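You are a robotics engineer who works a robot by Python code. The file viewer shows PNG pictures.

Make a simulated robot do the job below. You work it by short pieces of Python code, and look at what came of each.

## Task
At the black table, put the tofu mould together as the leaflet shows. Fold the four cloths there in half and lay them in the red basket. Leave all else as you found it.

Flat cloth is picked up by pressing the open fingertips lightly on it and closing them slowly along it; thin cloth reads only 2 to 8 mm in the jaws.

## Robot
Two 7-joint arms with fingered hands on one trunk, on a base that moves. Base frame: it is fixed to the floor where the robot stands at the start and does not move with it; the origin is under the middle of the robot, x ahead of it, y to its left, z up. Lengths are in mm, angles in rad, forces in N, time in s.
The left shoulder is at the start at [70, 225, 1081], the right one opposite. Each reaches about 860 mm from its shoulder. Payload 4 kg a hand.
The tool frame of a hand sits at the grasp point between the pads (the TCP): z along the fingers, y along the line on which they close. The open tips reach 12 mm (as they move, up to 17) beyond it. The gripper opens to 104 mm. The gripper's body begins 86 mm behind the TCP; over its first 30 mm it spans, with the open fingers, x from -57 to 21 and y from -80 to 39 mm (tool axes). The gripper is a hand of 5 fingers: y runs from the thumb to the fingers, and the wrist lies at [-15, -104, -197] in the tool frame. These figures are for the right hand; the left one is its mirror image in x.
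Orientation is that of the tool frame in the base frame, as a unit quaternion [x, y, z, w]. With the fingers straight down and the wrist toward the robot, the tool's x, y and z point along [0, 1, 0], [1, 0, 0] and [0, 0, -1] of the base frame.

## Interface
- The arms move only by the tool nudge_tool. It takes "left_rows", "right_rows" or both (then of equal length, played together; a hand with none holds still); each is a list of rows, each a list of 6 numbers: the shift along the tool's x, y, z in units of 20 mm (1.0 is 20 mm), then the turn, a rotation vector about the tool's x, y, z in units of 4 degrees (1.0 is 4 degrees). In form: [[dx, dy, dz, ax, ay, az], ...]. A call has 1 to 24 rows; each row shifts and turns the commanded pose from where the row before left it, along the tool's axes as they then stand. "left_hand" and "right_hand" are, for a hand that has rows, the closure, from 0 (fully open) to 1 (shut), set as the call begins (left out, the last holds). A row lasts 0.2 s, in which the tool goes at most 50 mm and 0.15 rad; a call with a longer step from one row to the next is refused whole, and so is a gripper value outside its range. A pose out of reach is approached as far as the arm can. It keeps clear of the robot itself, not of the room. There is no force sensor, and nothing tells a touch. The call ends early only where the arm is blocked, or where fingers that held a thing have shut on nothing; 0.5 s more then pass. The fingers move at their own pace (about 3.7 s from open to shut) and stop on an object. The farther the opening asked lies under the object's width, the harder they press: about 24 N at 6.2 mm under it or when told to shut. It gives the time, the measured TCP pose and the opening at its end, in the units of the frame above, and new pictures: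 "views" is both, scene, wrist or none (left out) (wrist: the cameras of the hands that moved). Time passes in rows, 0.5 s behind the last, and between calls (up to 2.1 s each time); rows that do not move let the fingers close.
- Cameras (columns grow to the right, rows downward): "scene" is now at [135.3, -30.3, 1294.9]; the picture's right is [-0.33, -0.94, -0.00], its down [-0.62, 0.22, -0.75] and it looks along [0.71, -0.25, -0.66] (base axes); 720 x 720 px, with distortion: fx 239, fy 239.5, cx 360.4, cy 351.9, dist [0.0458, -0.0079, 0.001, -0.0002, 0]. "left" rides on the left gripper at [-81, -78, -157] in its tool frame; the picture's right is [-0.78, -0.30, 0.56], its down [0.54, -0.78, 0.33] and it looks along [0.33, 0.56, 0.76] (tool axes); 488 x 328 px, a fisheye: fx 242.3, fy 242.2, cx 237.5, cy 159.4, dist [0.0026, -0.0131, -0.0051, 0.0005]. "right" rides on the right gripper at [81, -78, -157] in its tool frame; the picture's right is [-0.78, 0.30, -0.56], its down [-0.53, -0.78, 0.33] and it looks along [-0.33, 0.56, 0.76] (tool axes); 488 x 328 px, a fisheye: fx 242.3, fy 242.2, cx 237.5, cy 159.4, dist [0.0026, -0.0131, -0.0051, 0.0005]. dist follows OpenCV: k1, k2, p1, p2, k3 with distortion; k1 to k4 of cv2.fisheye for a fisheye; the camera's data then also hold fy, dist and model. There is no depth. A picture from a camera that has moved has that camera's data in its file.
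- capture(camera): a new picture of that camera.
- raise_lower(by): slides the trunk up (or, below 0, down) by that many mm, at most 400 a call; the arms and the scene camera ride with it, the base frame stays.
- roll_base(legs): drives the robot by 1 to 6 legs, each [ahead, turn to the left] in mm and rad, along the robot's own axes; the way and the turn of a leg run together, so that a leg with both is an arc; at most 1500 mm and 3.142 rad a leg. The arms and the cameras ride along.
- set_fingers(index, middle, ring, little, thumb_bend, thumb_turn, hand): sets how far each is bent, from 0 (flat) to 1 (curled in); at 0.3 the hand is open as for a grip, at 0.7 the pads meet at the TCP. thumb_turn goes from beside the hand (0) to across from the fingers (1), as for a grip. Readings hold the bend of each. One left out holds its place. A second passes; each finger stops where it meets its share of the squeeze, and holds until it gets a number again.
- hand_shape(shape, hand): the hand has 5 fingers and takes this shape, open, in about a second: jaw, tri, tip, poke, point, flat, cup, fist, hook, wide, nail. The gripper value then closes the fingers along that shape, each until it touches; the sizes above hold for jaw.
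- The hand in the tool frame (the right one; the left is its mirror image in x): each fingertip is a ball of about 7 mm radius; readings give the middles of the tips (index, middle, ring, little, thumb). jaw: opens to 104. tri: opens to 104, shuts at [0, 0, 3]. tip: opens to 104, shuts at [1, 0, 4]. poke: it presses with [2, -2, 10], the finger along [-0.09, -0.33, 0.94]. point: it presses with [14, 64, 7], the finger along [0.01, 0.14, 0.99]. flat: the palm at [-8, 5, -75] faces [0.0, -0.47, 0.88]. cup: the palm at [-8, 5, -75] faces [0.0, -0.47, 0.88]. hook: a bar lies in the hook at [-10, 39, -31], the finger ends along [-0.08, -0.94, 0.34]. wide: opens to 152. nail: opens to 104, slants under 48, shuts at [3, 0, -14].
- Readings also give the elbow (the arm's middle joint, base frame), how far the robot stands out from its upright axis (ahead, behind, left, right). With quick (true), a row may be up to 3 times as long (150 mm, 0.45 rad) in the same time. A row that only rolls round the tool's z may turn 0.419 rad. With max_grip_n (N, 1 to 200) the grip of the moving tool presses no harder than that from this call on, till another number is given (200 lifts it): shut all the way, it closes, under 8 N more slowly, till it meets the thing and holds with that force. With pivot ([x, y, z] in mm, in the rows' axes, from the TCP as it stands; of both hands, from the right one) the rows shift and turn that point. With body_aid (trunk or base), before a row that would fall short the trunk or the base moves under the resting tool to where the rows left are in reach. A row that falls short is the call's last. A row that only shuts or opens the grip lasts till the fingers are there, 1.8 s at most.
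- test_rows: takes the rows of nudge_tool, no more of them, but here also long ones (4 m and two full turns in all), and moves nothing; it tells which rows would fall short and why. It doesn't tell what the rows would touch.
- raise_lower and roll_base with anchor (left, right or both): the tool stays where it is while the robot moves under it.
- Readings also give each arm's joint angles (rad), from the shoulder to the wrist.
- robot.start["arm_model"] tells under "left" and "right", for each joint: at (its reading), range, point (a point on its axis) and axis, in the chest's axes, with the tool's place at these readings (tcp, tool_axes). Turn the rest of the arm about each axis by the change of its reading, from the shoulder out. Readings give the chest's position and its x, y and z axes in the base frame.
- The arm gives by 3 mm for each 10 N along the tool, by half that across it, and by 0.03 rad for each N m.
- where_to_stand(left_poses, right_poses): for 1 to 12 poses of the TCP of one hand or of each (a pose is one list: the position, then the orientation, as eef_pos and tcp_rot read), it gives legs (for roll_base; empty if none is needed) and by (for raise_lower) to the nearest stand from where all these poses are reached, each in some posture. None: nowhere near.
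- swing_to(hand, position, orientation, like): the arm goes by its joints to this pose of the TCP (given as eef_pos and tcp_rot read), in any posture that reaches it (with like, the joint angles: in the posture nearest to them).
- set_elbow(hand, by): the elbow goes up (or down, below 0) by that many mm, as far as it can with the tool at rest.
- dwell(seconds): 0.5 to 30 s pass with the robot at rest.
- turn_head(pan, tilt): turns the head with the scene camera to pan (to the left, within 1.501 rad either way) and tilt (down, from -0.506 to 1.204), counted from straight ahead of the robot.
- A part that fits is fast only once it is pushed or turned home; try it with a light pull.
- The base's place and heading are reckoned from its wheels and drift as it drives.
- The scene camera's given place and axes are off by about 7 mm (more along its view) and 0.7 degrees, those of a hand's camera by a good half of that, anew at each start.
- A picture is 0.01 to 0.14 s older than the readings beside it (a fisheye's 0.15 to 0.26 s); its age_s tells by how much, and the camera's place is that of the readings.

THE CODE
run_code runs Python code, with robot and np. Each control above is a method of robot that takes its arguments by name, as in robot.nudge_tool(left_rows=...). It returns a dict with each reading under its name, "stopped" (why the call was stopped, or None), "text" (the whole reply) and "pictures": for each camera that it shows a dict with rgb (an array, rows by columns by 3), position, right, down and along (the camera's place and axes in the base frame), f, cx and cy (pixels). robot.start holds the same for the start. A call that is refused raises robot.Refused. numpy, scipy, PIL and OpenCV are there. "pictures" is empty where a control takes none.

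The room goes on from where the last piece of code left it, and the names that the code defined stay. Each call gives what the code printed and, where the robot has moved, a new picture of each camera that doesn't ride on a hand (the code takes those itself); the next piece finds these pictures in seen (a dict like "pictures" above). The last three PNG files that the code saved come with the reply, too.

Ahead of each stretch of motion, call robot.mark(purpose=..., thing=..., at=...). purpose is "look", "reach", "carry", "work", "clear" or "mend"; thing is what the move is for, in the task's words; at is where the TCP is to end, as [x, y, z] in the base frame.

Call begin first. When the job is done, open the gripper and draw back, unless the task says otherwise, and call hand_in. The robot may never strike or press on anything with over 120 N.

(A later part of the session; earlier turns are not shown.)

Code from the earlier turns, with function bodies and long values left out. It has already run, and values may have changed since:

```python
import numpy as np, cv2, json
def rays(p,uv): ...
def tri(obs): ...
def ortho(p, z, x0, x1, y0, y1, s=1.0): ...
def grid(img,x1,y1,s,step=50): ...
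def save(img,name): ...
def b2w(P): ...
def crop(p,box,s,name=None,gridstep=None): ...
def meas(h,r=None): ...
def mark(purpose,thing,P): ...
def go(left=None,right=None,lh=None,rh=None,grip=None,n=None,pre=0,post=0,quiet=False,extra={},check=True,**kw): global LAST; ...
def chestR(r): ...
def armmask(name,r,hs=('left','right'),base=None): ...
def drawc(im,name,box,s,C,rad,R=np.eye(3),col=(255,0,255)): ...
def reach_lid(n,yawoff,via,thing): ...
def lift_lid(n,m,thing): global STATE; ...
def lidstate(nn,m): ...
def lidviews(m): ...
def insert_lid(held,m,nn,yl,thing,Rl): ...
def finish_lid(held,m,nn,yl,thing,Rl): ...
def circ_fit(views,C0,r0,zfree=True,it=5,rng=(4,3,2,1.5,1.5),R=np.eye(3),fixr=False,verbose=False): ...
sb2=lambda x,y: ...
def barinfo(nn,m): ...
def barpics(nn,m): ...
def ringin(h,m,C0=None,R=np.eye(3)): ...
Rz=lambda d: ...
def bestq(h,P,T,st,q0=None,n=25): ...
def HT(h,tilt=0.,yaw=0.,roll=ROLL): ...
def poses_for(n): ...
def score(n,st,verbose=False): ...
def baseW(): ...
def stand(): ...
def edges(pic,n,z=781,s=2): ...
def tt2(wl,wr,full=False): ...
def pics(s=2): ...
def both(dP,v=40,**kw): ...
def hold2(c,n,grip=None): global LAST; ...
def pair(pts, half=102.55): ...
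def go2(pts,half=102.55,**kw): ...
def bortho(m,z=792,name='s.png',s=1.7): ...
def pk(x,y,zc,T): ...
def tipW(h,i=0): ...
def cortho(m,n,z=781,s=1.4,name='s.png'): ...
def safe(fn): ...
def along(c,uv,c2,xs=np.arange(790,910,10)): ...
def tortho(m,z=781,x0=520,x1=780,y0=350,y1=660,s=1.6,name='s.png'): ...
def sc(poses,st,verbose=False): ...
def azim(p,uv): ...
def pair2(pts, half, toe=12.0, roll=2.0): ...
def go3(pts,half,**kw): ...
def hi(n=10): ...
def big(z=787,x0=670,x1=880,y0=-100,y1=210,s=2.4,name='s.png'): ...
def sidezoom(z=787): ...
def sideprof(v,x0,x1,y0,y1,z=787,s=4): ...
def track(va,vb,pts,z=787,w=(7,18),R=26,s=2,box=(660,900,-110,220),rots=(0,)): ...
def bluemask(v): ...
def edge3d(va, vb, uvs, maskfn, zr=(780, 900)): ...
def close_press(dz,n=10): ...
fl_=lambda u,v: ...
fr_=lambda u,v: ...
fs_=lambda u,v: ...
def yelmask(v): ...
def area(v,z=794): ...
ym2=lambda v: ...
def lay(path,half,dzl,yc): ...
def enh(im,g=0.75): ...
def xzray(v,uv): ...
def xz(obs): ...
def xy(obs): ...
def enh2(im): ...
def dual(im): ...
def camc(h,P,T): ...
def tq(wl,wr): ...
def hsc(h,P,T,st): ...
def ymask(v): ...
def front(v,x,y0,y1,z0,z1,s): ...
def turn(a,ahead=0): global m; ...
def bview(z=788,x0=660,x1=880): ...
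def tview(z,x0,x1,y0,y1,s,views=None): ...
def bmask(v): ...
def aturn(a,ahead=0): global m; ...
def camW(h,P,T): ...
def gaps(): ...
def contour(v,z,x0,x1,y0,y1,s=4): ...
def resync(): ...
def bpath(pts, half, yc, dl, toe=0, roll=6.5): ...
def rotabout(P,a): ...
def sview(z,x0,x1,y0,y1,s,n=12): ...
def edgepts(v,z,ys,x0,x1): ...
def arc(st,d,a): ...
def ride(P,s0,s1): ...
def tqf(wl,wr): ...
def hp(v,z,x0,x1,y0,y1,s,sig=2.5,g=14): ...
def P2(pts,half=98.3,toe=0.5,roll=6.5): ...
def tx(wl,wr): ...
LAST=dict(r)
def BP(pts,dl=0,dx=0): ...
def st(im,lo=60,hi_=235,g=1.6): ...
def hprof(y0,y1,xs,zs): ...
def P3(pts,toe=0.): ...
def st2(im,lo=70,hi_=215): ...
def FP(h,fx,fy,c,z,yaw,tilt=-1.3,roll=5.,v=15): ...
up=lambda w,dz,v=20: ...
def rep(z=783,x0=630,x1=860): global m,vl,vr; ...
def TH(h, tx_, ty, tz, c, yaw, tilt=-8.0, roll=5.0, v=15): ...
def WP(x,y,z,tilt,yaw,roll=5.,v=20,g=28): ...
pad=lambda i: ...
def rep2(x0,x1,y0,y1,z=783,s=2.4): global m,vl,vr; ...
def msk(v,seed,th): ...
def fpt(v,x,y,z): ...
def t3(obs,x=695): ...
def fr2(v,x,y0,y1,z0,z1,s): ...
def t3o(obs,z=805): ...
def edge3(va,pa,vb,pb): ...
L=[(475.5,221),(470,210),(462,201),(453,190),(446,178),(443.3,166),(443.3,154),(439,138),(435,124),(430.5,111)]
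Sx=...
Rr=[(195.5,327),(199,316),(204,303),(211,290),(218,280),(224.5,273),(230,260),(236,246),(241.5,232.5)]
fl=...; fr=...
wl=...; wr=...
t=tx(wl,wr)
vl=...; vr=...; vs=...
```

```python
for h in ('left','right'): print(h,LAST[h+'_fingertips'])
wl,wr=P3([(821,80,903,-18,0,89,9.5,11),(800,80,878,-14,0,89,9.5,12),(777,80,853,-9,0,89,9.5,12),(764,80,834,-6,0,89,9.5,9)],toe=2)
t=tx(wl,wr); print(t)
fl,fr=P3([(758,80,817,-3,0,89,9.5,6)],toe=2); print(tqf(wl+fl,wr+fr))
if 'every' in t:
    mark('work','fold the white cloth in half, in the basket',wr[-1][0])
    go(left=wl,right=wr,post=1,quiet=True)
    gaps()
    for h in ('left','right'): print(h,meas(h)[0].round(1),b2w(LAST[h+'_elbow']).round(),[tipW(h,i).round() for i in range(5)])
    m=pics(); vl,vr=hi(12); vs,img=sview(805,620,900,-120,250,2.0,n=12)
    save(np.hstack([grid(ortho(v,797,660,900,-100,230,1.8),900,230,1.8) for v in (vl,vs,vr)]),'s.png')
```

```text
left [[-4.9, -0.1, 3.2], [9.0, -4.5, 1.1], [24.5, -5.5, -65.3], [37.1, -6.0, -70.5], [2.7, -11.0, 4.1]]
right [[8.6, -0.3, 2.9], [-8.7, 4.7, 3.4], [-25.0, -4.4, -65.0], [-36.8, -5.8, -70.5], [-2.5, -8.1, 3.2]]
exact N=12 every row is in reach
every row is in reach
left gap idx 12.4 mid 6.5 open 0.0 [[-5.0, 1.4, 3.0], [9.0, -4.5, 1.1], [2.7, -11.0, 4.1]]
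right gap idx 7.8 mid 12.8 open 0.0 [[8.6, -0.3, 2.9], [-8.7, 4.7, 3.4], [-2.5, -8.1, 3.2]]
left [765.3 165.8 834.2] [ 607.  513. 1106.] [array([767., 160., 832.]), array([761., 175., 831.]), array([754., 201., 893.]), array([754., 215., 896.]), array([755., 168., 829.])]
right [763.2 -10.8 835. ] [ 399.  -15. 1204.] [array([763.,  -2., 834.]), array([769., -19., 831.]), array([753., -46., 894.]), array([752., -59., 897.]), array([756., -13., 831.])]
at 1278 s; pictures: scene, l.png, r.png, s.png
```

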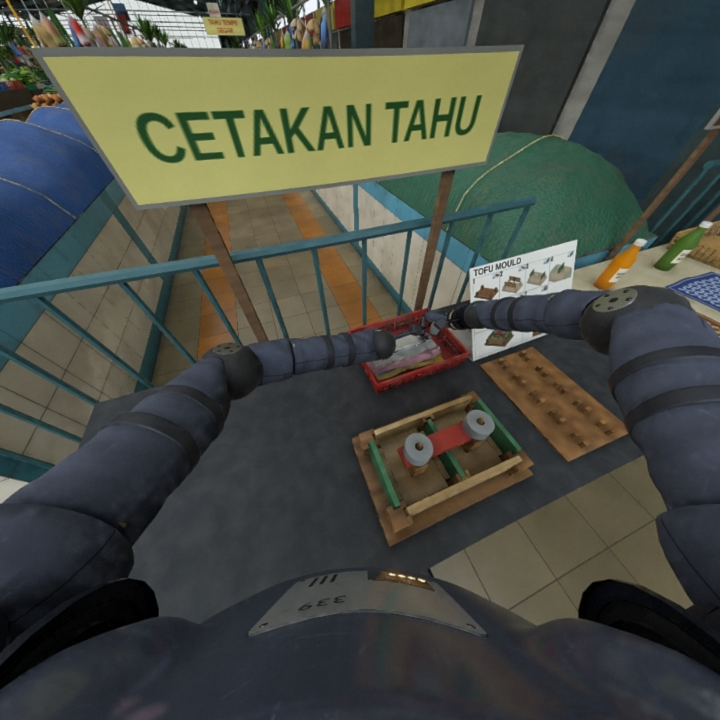

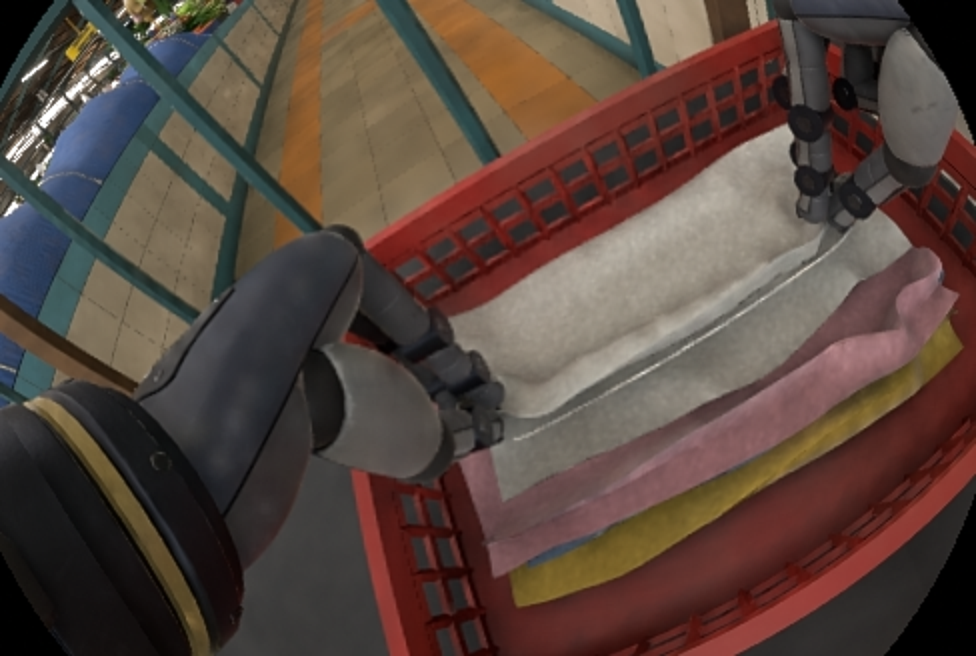

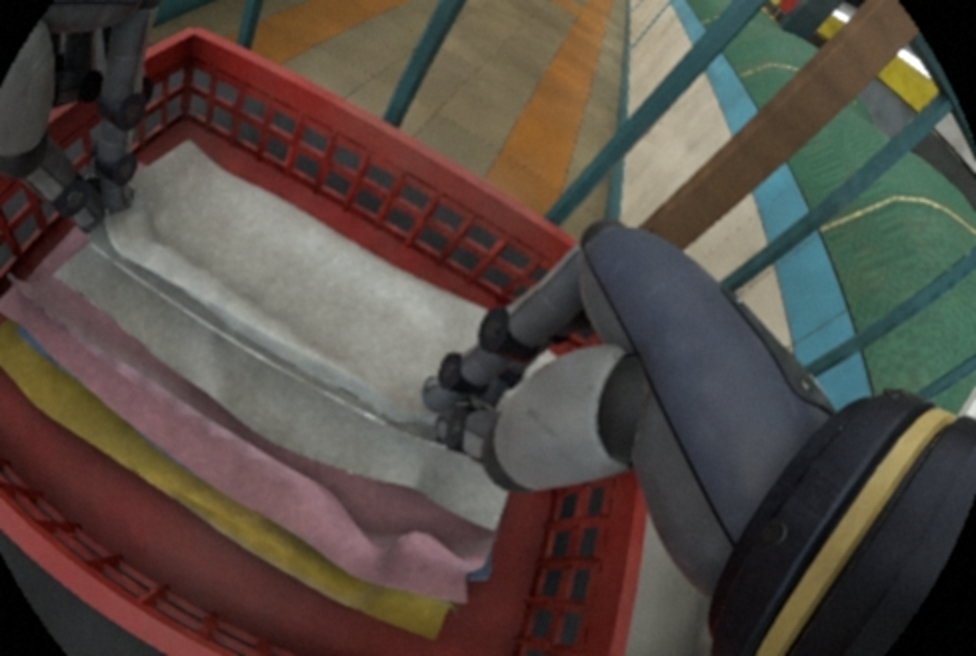

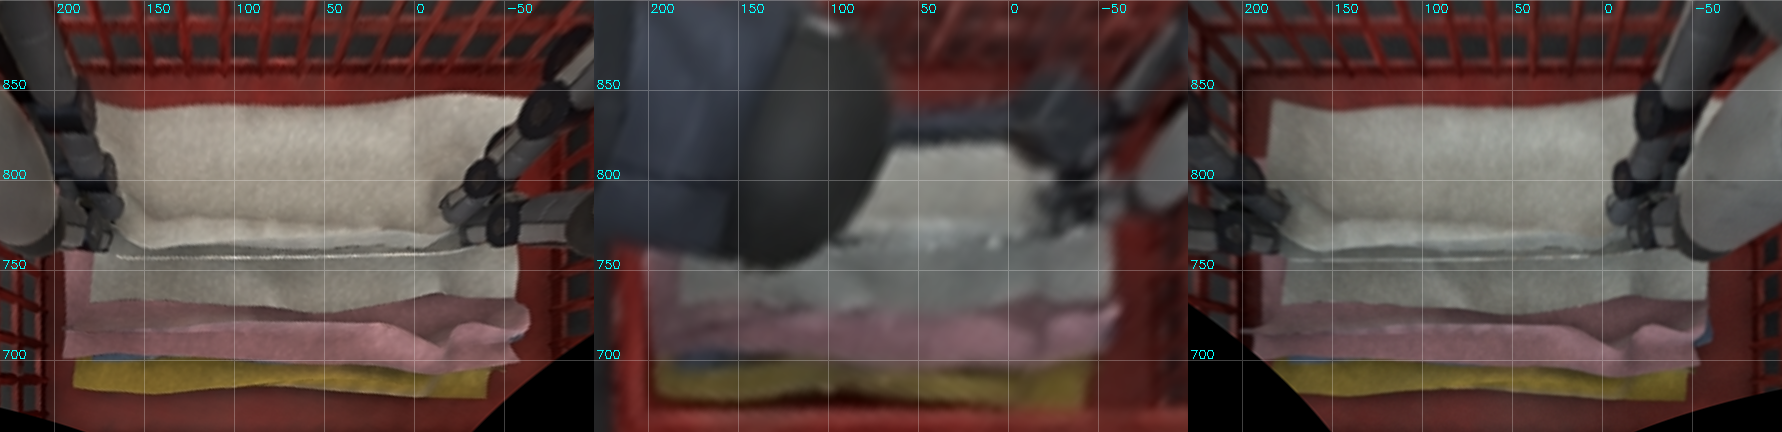

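```python
vl,vr=hi(24)
save(enh(crop(vl,(215,50,488,270),4.6),0.8),'l.png'); save(enh(crop(vr,(0,50,290,290),4.4),0.8),'r.png')
tview(800,710,870,-90,210,2.9)
t3o([(vl,843,181),(vr,844,182)],797)
t3o([(vl,732,180),(vr,732,177),(vs,731,182)],797)
t3o([(vl,735,-57),(vr,732,-57),(vs,731,-56)],797)
```

```text
[841.9 180.5 798.8] [[-0.2, -0.3], [-0.2, 0.3]]
[733.6 180.8 792.7] [[0.6, -0.4], [-0.3, -0.4], [-0.0, 0.1]]
[734.7 -59.6 792.6] [[0.5, 1.8], [0.8, -1.0], [-0.0, -0.2]]
at 1278 s; pictures: l.png, r.png, s.png
```

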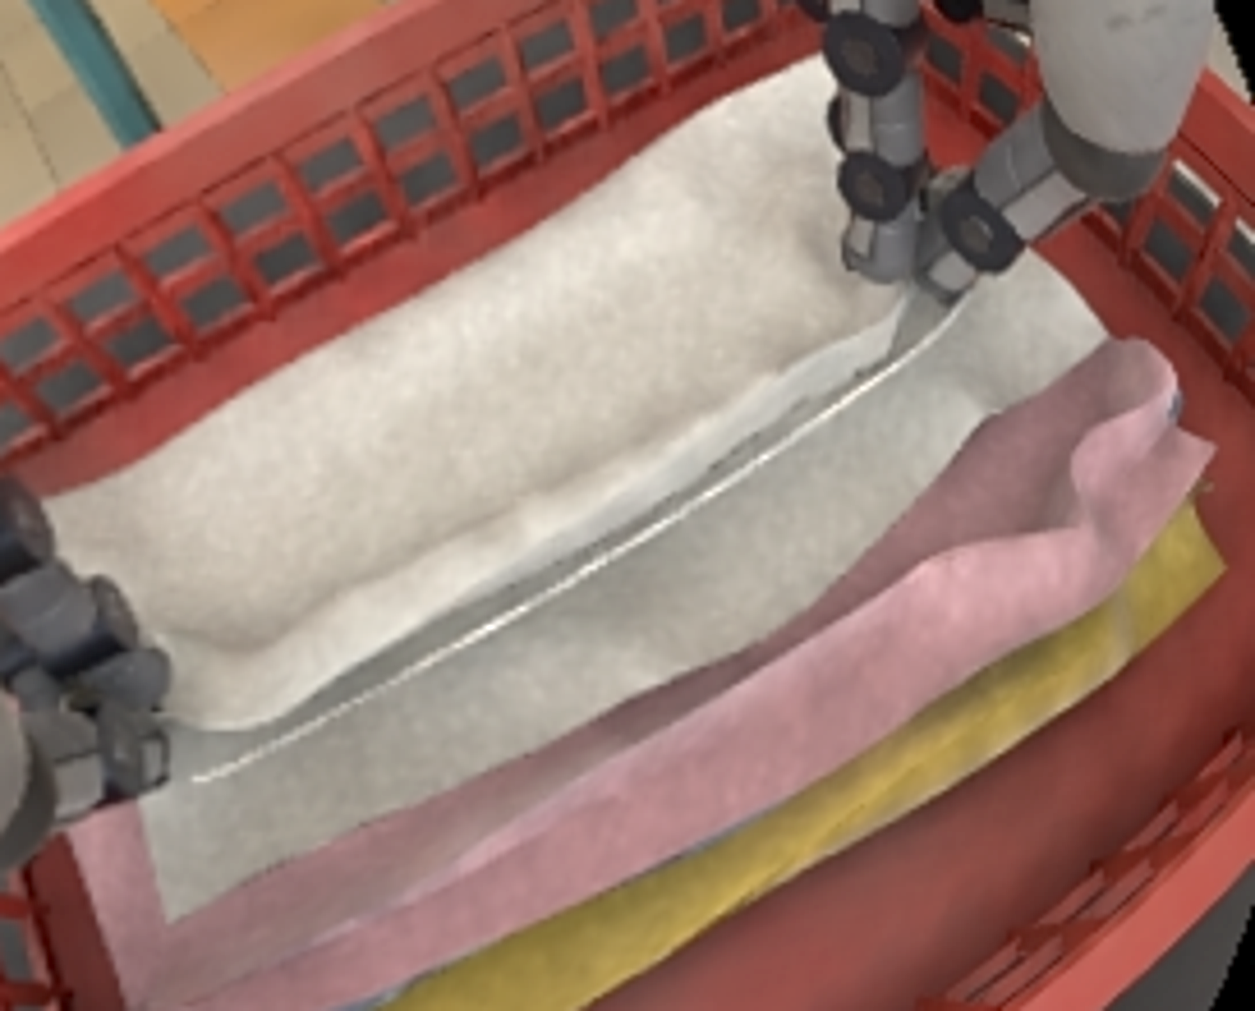

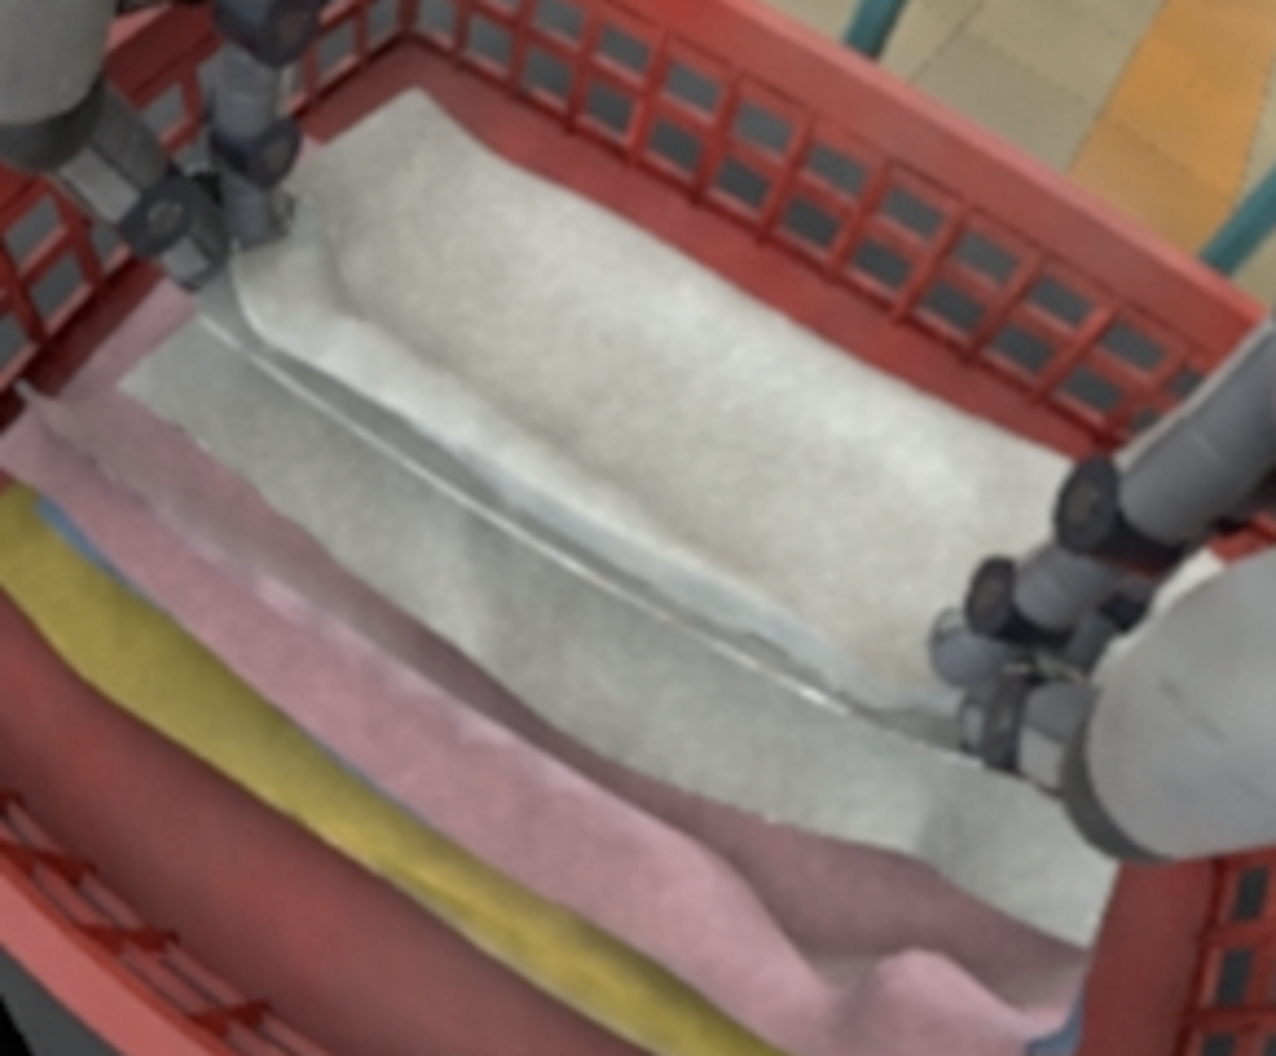

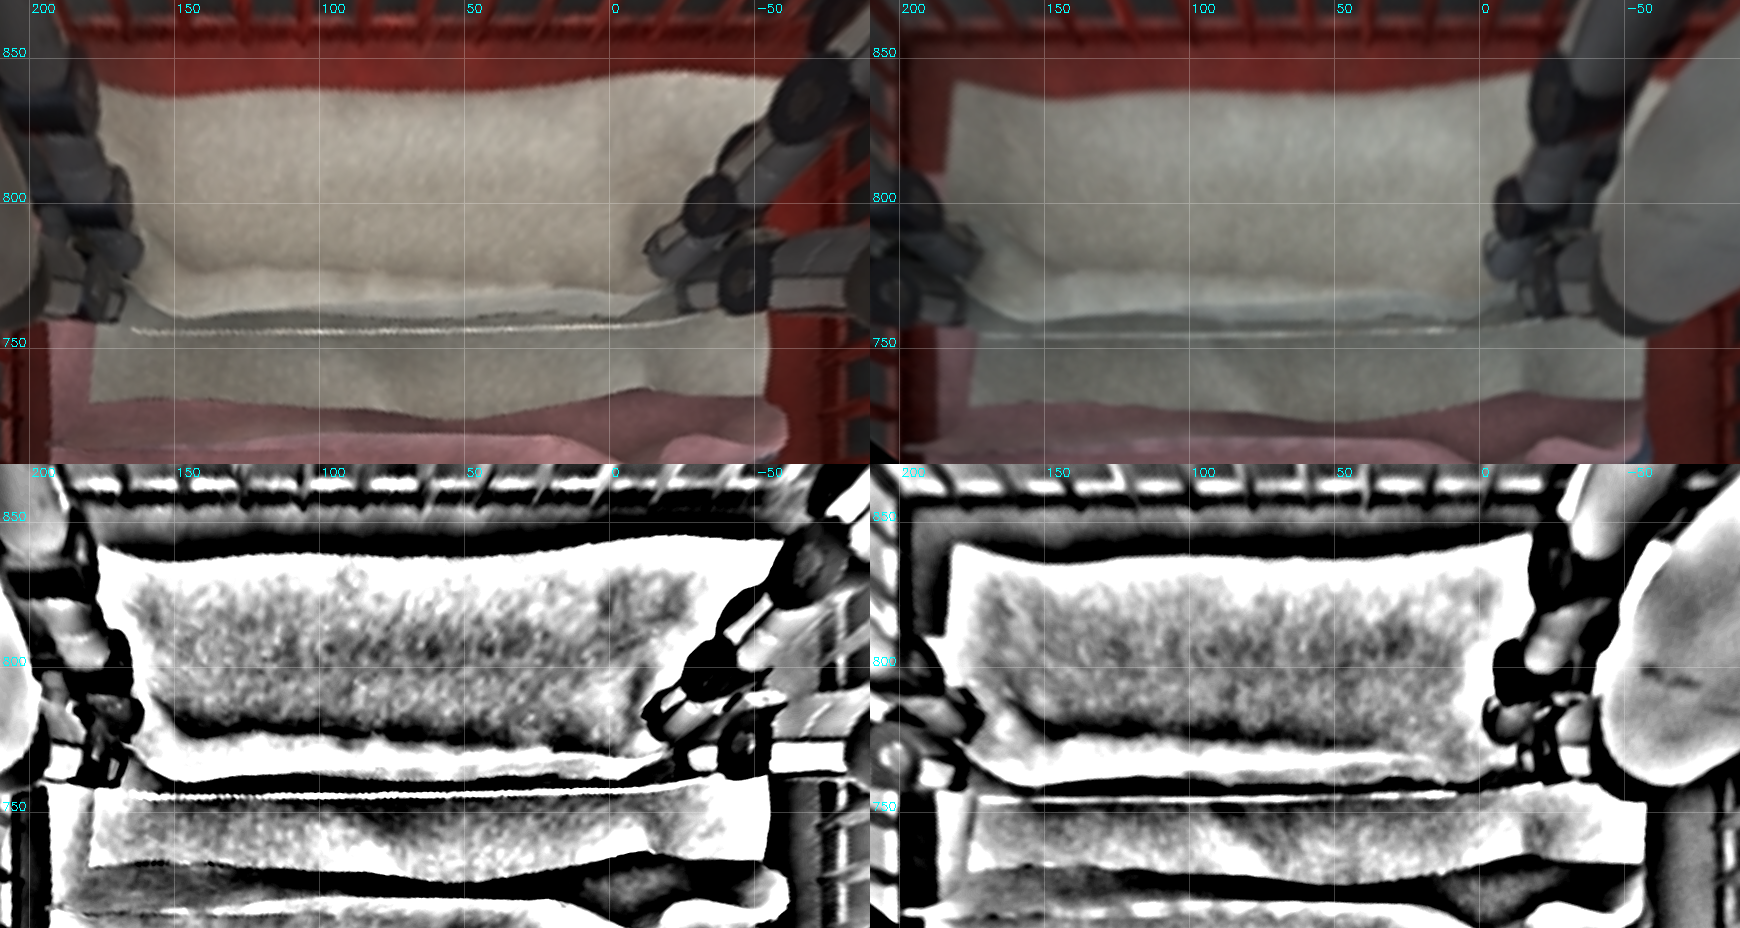

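```python
wl,wr=P3([(788,79,862,-10,0,89,9.5,12),(826,79,880,-19,0,89,9.5,13),(848,79,872,-25,0,89,9.5,9),(848,79,857,-25,0,89,9.5,6),(826,79,850,-19,0,89,9.5,9),(802,79,834,-11,0,89,9.5,10),(792,79,824,-6,0,89,9.5,6)],toe=2)
t=tx(wl,wr); print(t)
for a,b in zip(wl,wr): print(np.linalg.norm(camW('left',a[0],a[1])-camW('right',b[0],b[1])).round(1),end=' ')
```

```text
exact N=21 every row is in reach
77.5 79.1 80.0 80.0 79.1 77.7 76.8
at 1278 s; pictures: scene
```

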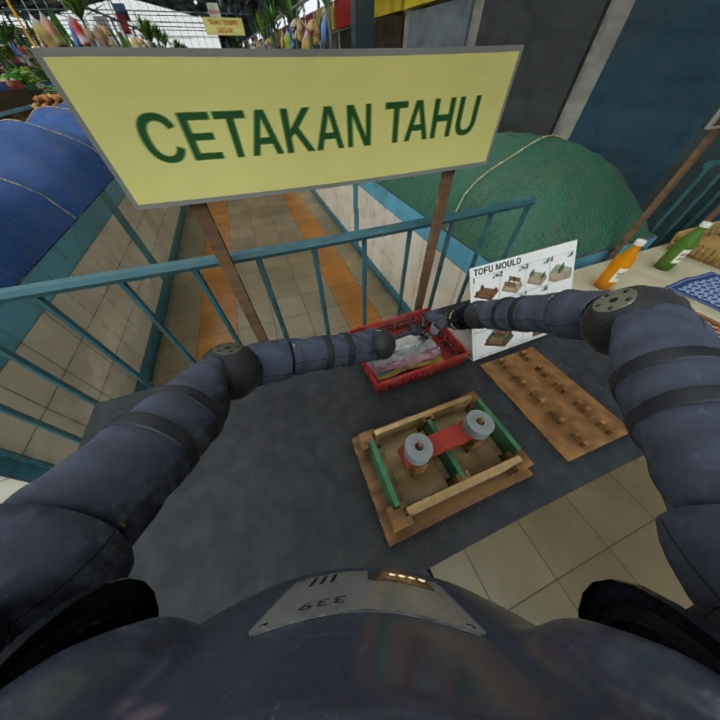

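```python
mark('work','white cloth: even the fold',wr[-1][0])
go(left=wl,right=wr,post=1,quiet=True)
gaps()
for h in ('left','right'): print(h,meas(h)[0].round(1))
m=pics(); vl,vr=hi(16)
save(enh(crop(vl,(215,50,488,290),4.4),0.8),'l.png'); save(enh(crop(vr,(0,50,290,310),4.1),0.8),'r.png')
tview(800,710,880,-90,210,2.9)
```

```text
left gap idx 12.4 mid 6.5 open 0.0 [[-5.0, 1.4, 3.0], [9.0, -4.5, 1.1], [2.7, -11.0, 4.1]]
right gap idx 7.8 mid 12.8 open 0.0 [[8.6, -0.3, 2.9], [-8.7, 4.7, 3.4], [-2.5, -8.1, 3.2]]
left [793.8 164.9 824.2]
right [791.6 -11.5 824.7]
at 1283 s; pictures: scene, l.png, r.png, s.png
```

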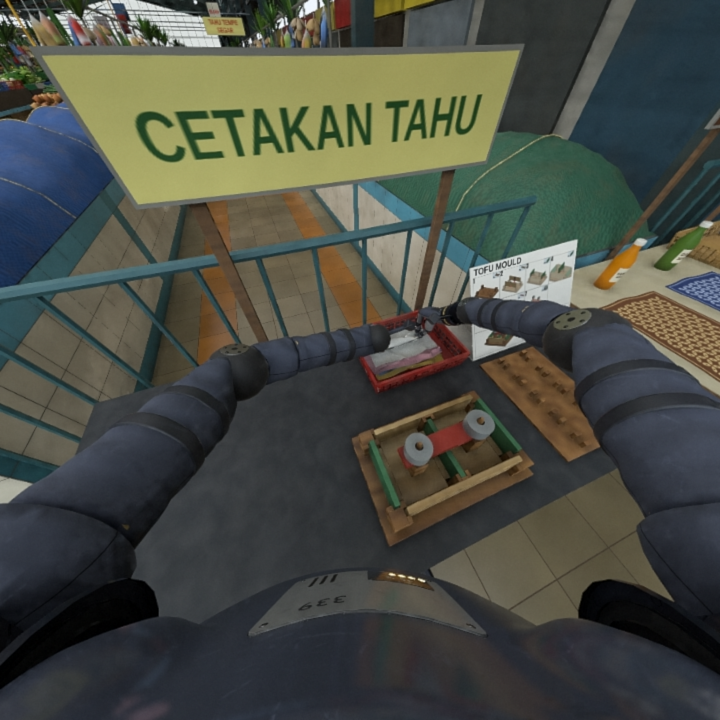

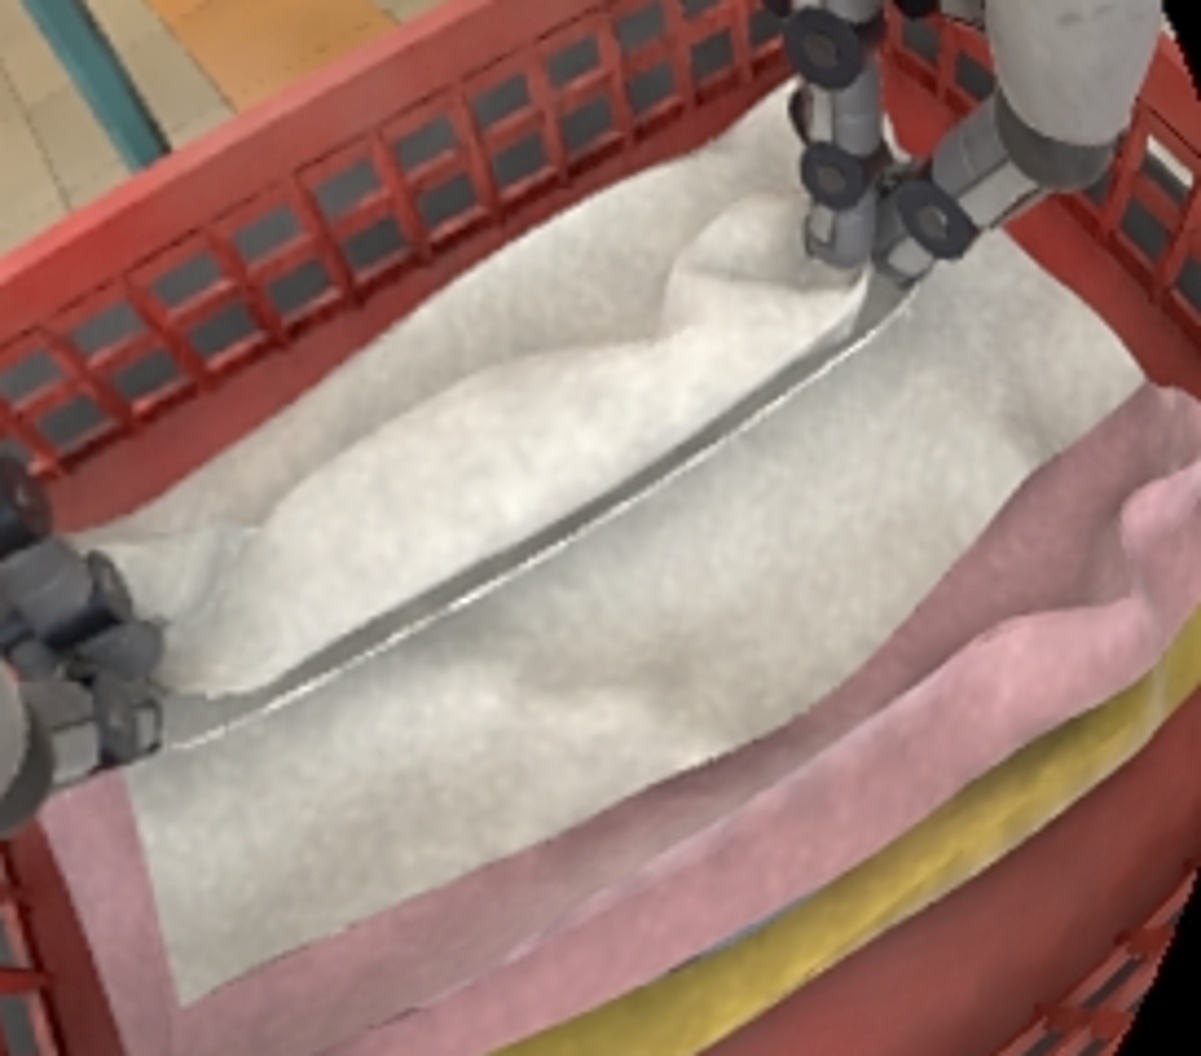

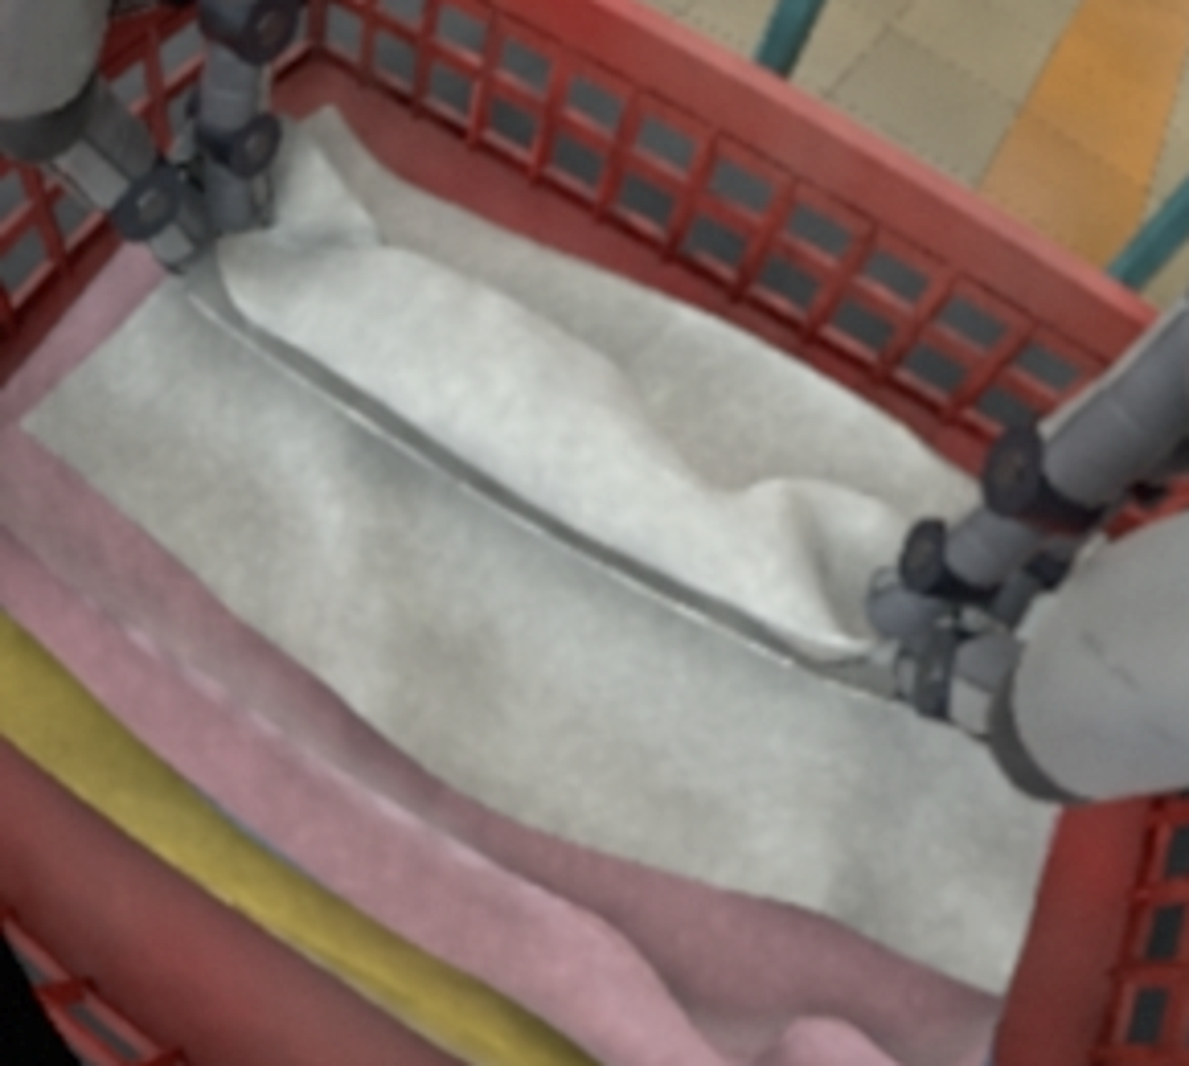

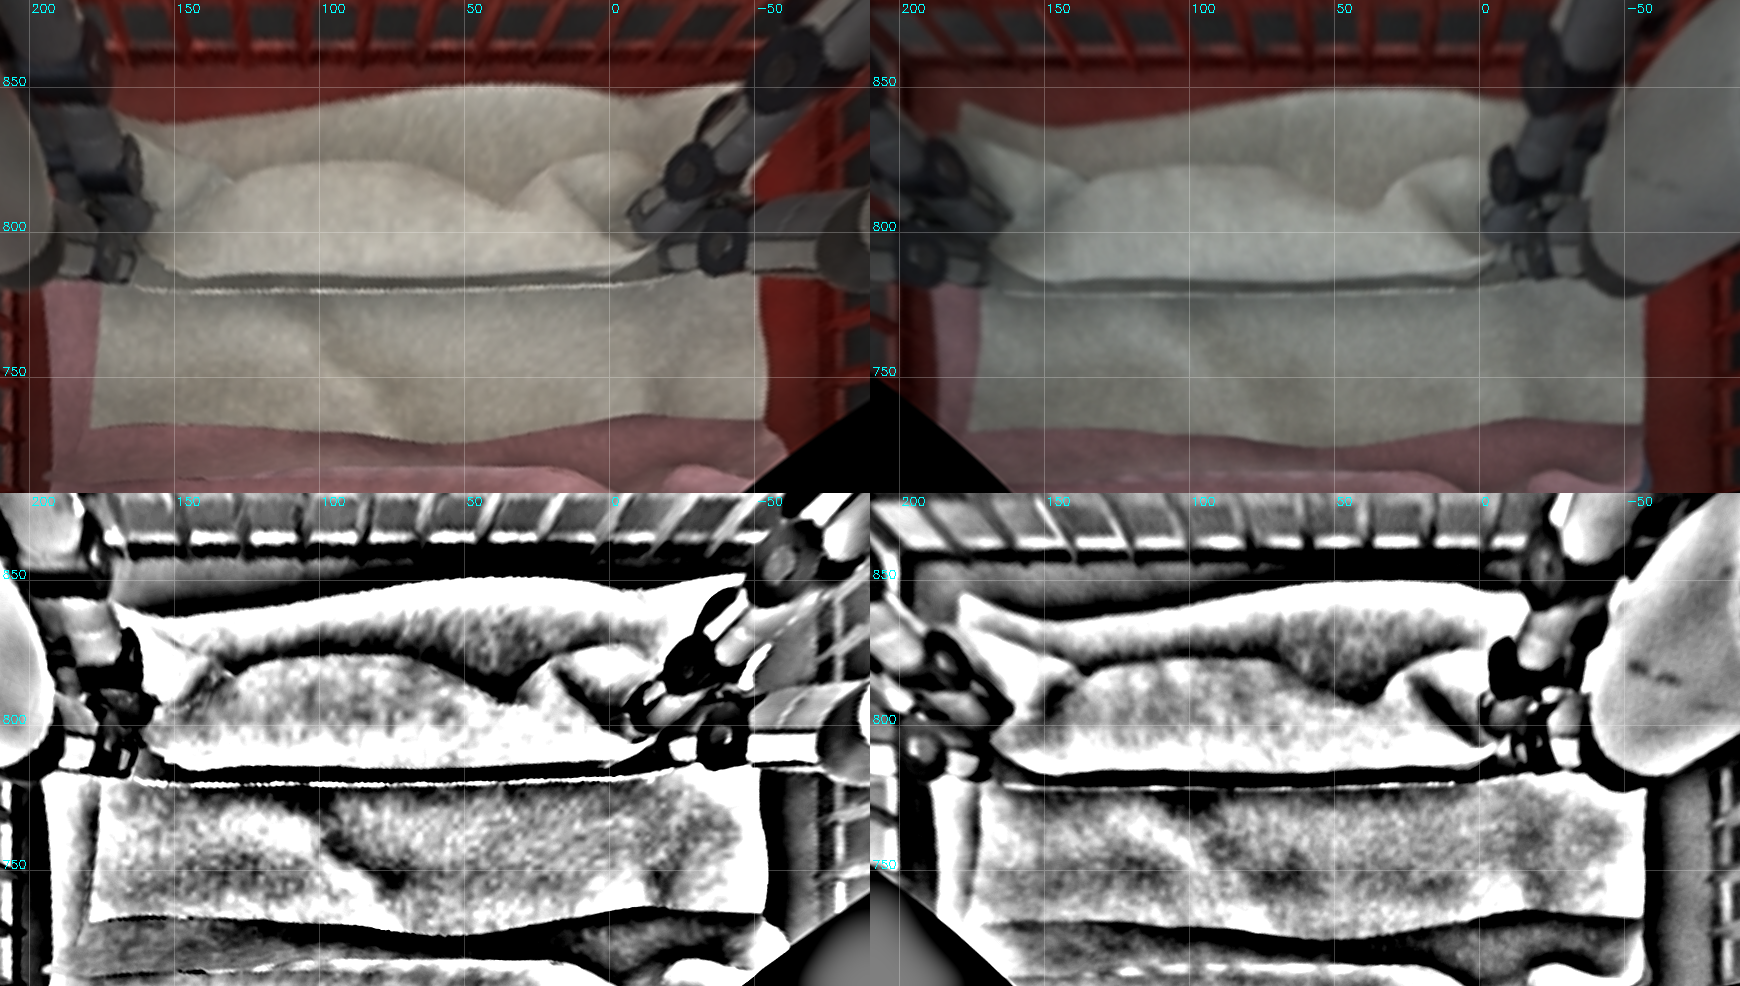

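```python
wl,wr=P3([(800,79,858,-12,0,89,9.5,12),(835,79,882,-24,0,89,9.5,13),(872,79,880,-36,0,89,9.5,10),(872,79,864,-36,0,89,9.5,5)],toe=2)
t=tx(wl,wr); print(t)
if 'every' in t:
    mark('work','white cloth: even the fold',wr[-1][0])
    go(left=wl,right=wr,post=1,quiet=True)
    gaps()
    for h in ('left','right'): print(h,meas(h)[0].round(1),[tipW(h,i).round().tolist() for i in (0,1,4)])
    m=pics(); vl,vr=hi(12); vs,img=sview(805,620,900,-120,250,2.0,n=12)
    save(np.hstack([grid(ortho(v,790,700,930,-100,230,1.8),930,230,1.8) for v in (vl,vs,vr)]),'s.png')
```

```text
exact N=15 right hand would fall short: row 14 (row 14: joint 4 at its end (1 is at the shoulder); short by 5.0 mm and 0.0 rad; the last pose is in reach with the trunk moved by -50.0 mm; with body_aid the robot looks for a place from which the rows are in reach)
at 1283 s; pictures: scene
```

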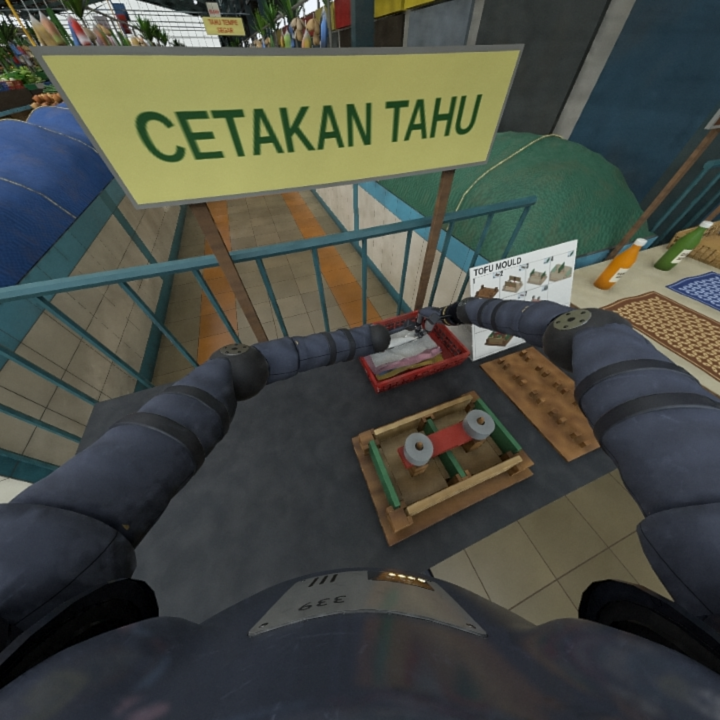

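```python
for xx,tt,yw in [(869,-34,-3),(867,-32,-3.5),(866,-30,-4)]:
    wl,wr=P3([(800,79,858,-12,0,89,9.5,12),(835,79,882,-24,-1,89,9.5,13),(xx,79,881,tt,yw,89,9.5,10),(xx,79,865,tt,yw,89,9.5,5)],toe=2)
    t=tx(wl,wr); print(xx,t[:150])
    if 'every' in t: break
if 'every' in t:
    mark('work','white cloth: even the fold',wr[-1][0])
    go(left=wl,right=wr,post=1,quiet=True)
    gaps()
    for h in ('left','right'): print(h,meas(h)[0].round(1),[tipW(h,i).round().tolist() for i in (0,1,4)],b2w(LAST[h+'_elbow']).round())
    m=pics(); vl,vr=hi(12); vs,img=sview(805,620,900,-120,250,2.0,n=12)
    save(np.hstack([grid(ortho(v,790,700,930,-100,230,1.8),930,230,1.8) for v in (vl,vs,vr)]),'s.png')
```

```text
869 exact N=15 every row is in reach
left gap idx 12.1 mid 7.4 open 0.0 [[-5.5, 0.2, 3.2], [9.0, -4.5, 1.1], [1.5, -11.9, 3.7]]
right gap idx 7.8 mid 12.8 open 0.0 [[8.6, -0.3, 2.9], [-8.7, 4.7, 3.4], [-2.5, -8.1, 3.2]]
left [876.1 164.5 866.1] [[877.0, 158.0, 864.0], [875.0, 173.0, 861.0], [869.0, 166.0, 856.0]] [ 596.  495. 1101.]
right [863.3 -11.2 866.1] [[864.0, -2.0, 865.0], [870.0, -19.0, 865.0], [859.0, -13.0, 859.0]] [ 395.   30. 1090.]
at 1286 s; pictures: scene, l.png, r.png, s.png
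```

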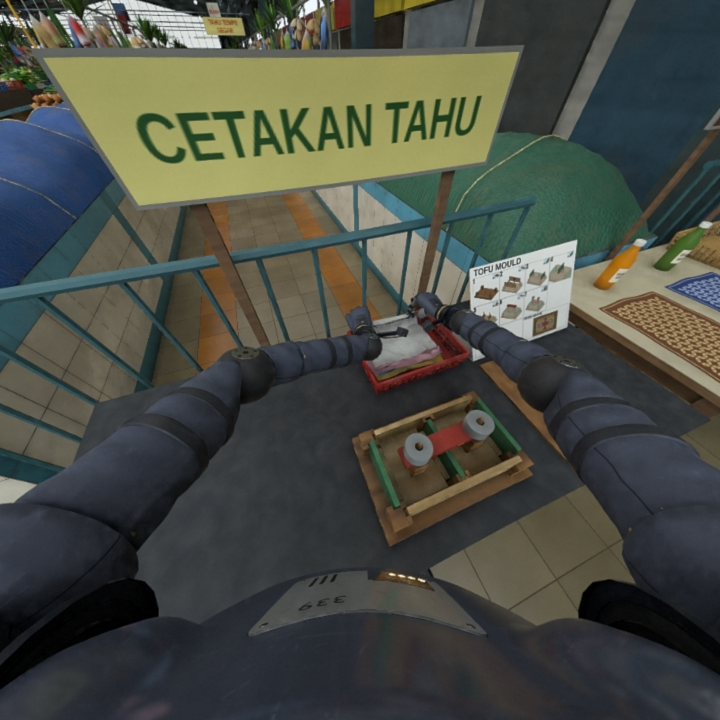

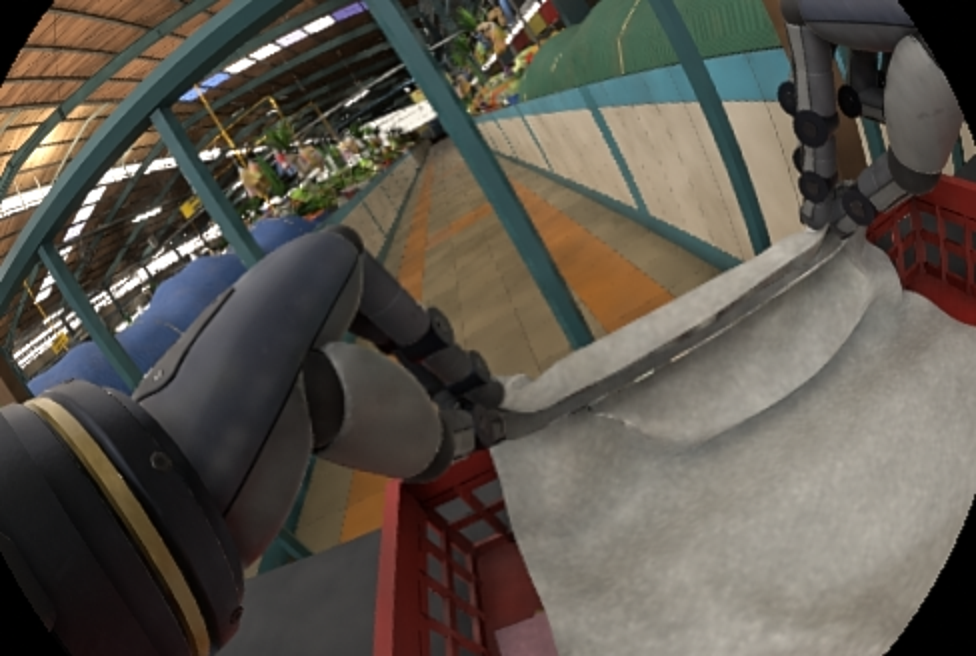

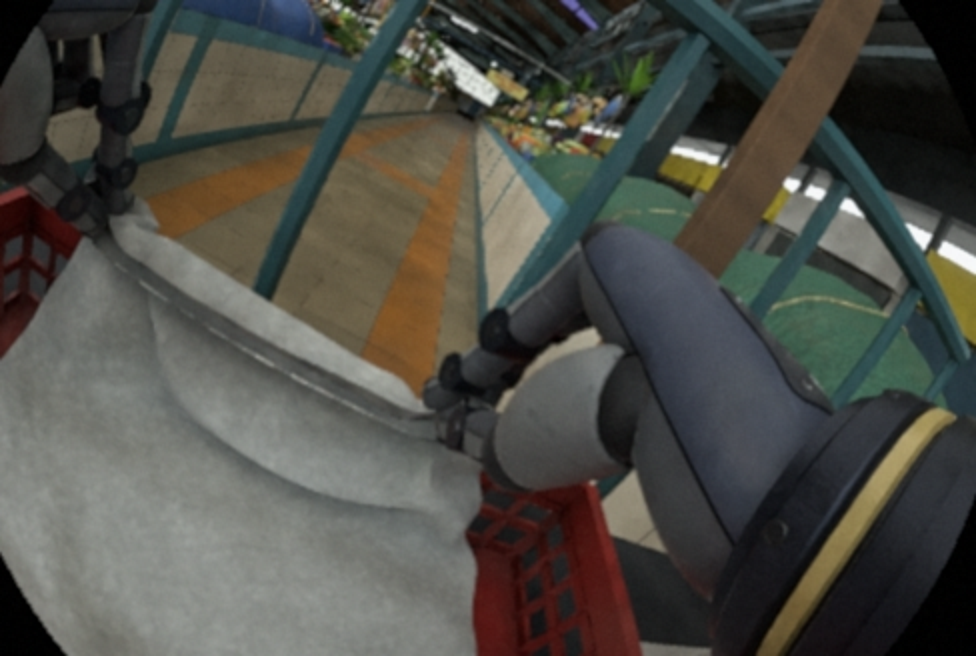

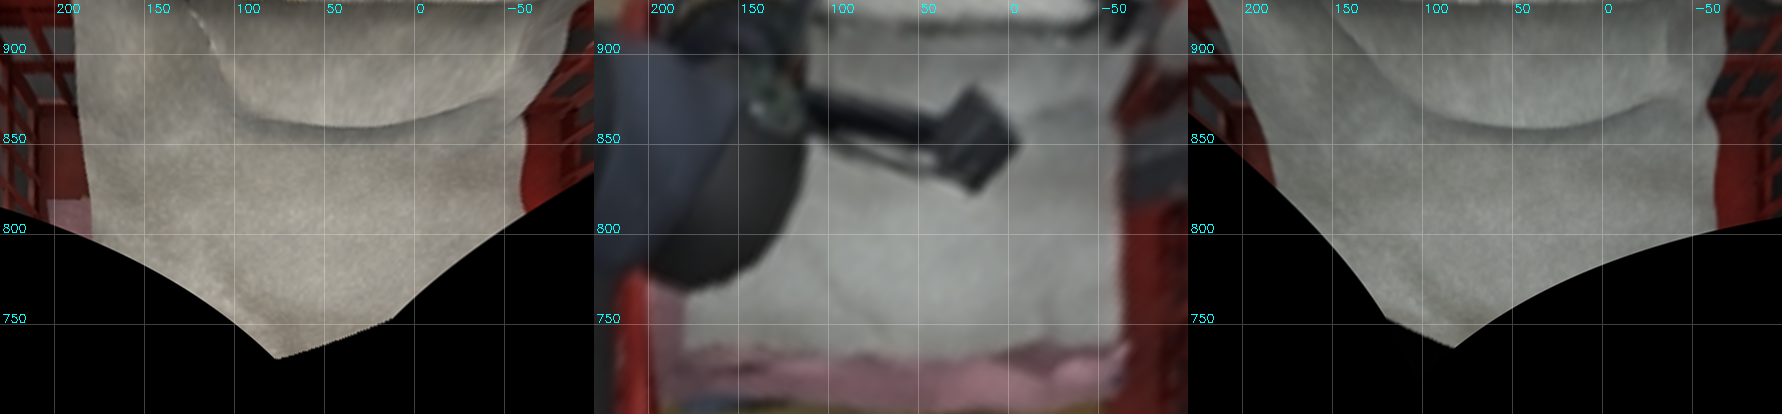

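```python
wl,wr=P3([(850,79,863,-27,-2,89,9.5,10),(824,79,852,-19,-1,89,9.5,11),(801,79,836,-11,0,89,9.5,10),(786,79,823,-5,0,89,9.5,7)],toe=2)
t=tx(wl,wr); print(t)
if 'every' in t:
    mark('work','white cloth: even the fold',wr[-1][0])
    go(left=wl,right=wr,post=1,quiet=True)
    gaps()
    for h in ('left','right'): print(h,meas(h)[0].round(1))
    m=pics(); vl,vr=hi(16)
    save(enh(crop(vl,(215,50,488,290),4.4),0.8),'l.png'); save(enh(crop(vr,(0,50,290,310),4.1),0.8),'r.png')
    tview(800,710,880,-90,210,2.9)
```

```text
exact N=12 every row is in reach
left gap idx 12.2 mid 6.5 open 0.0 [[-5.2, 1.2, 2.3], [9.0, -4.5, 1.1], [2.1, -11.0, 4.1]]
right gap idx 7.8 mid 12.8 open 0.0 [[8.6, -0.3, 2.9], [-8.7, 4.7, 3.4], [-2.5, -8.1, 3.2]]
left [788.5 164.4 824.1]
right [785.2 -11.5 824.3]
at 1289 s; pictures: scene, l.png, r.png, s.png
```

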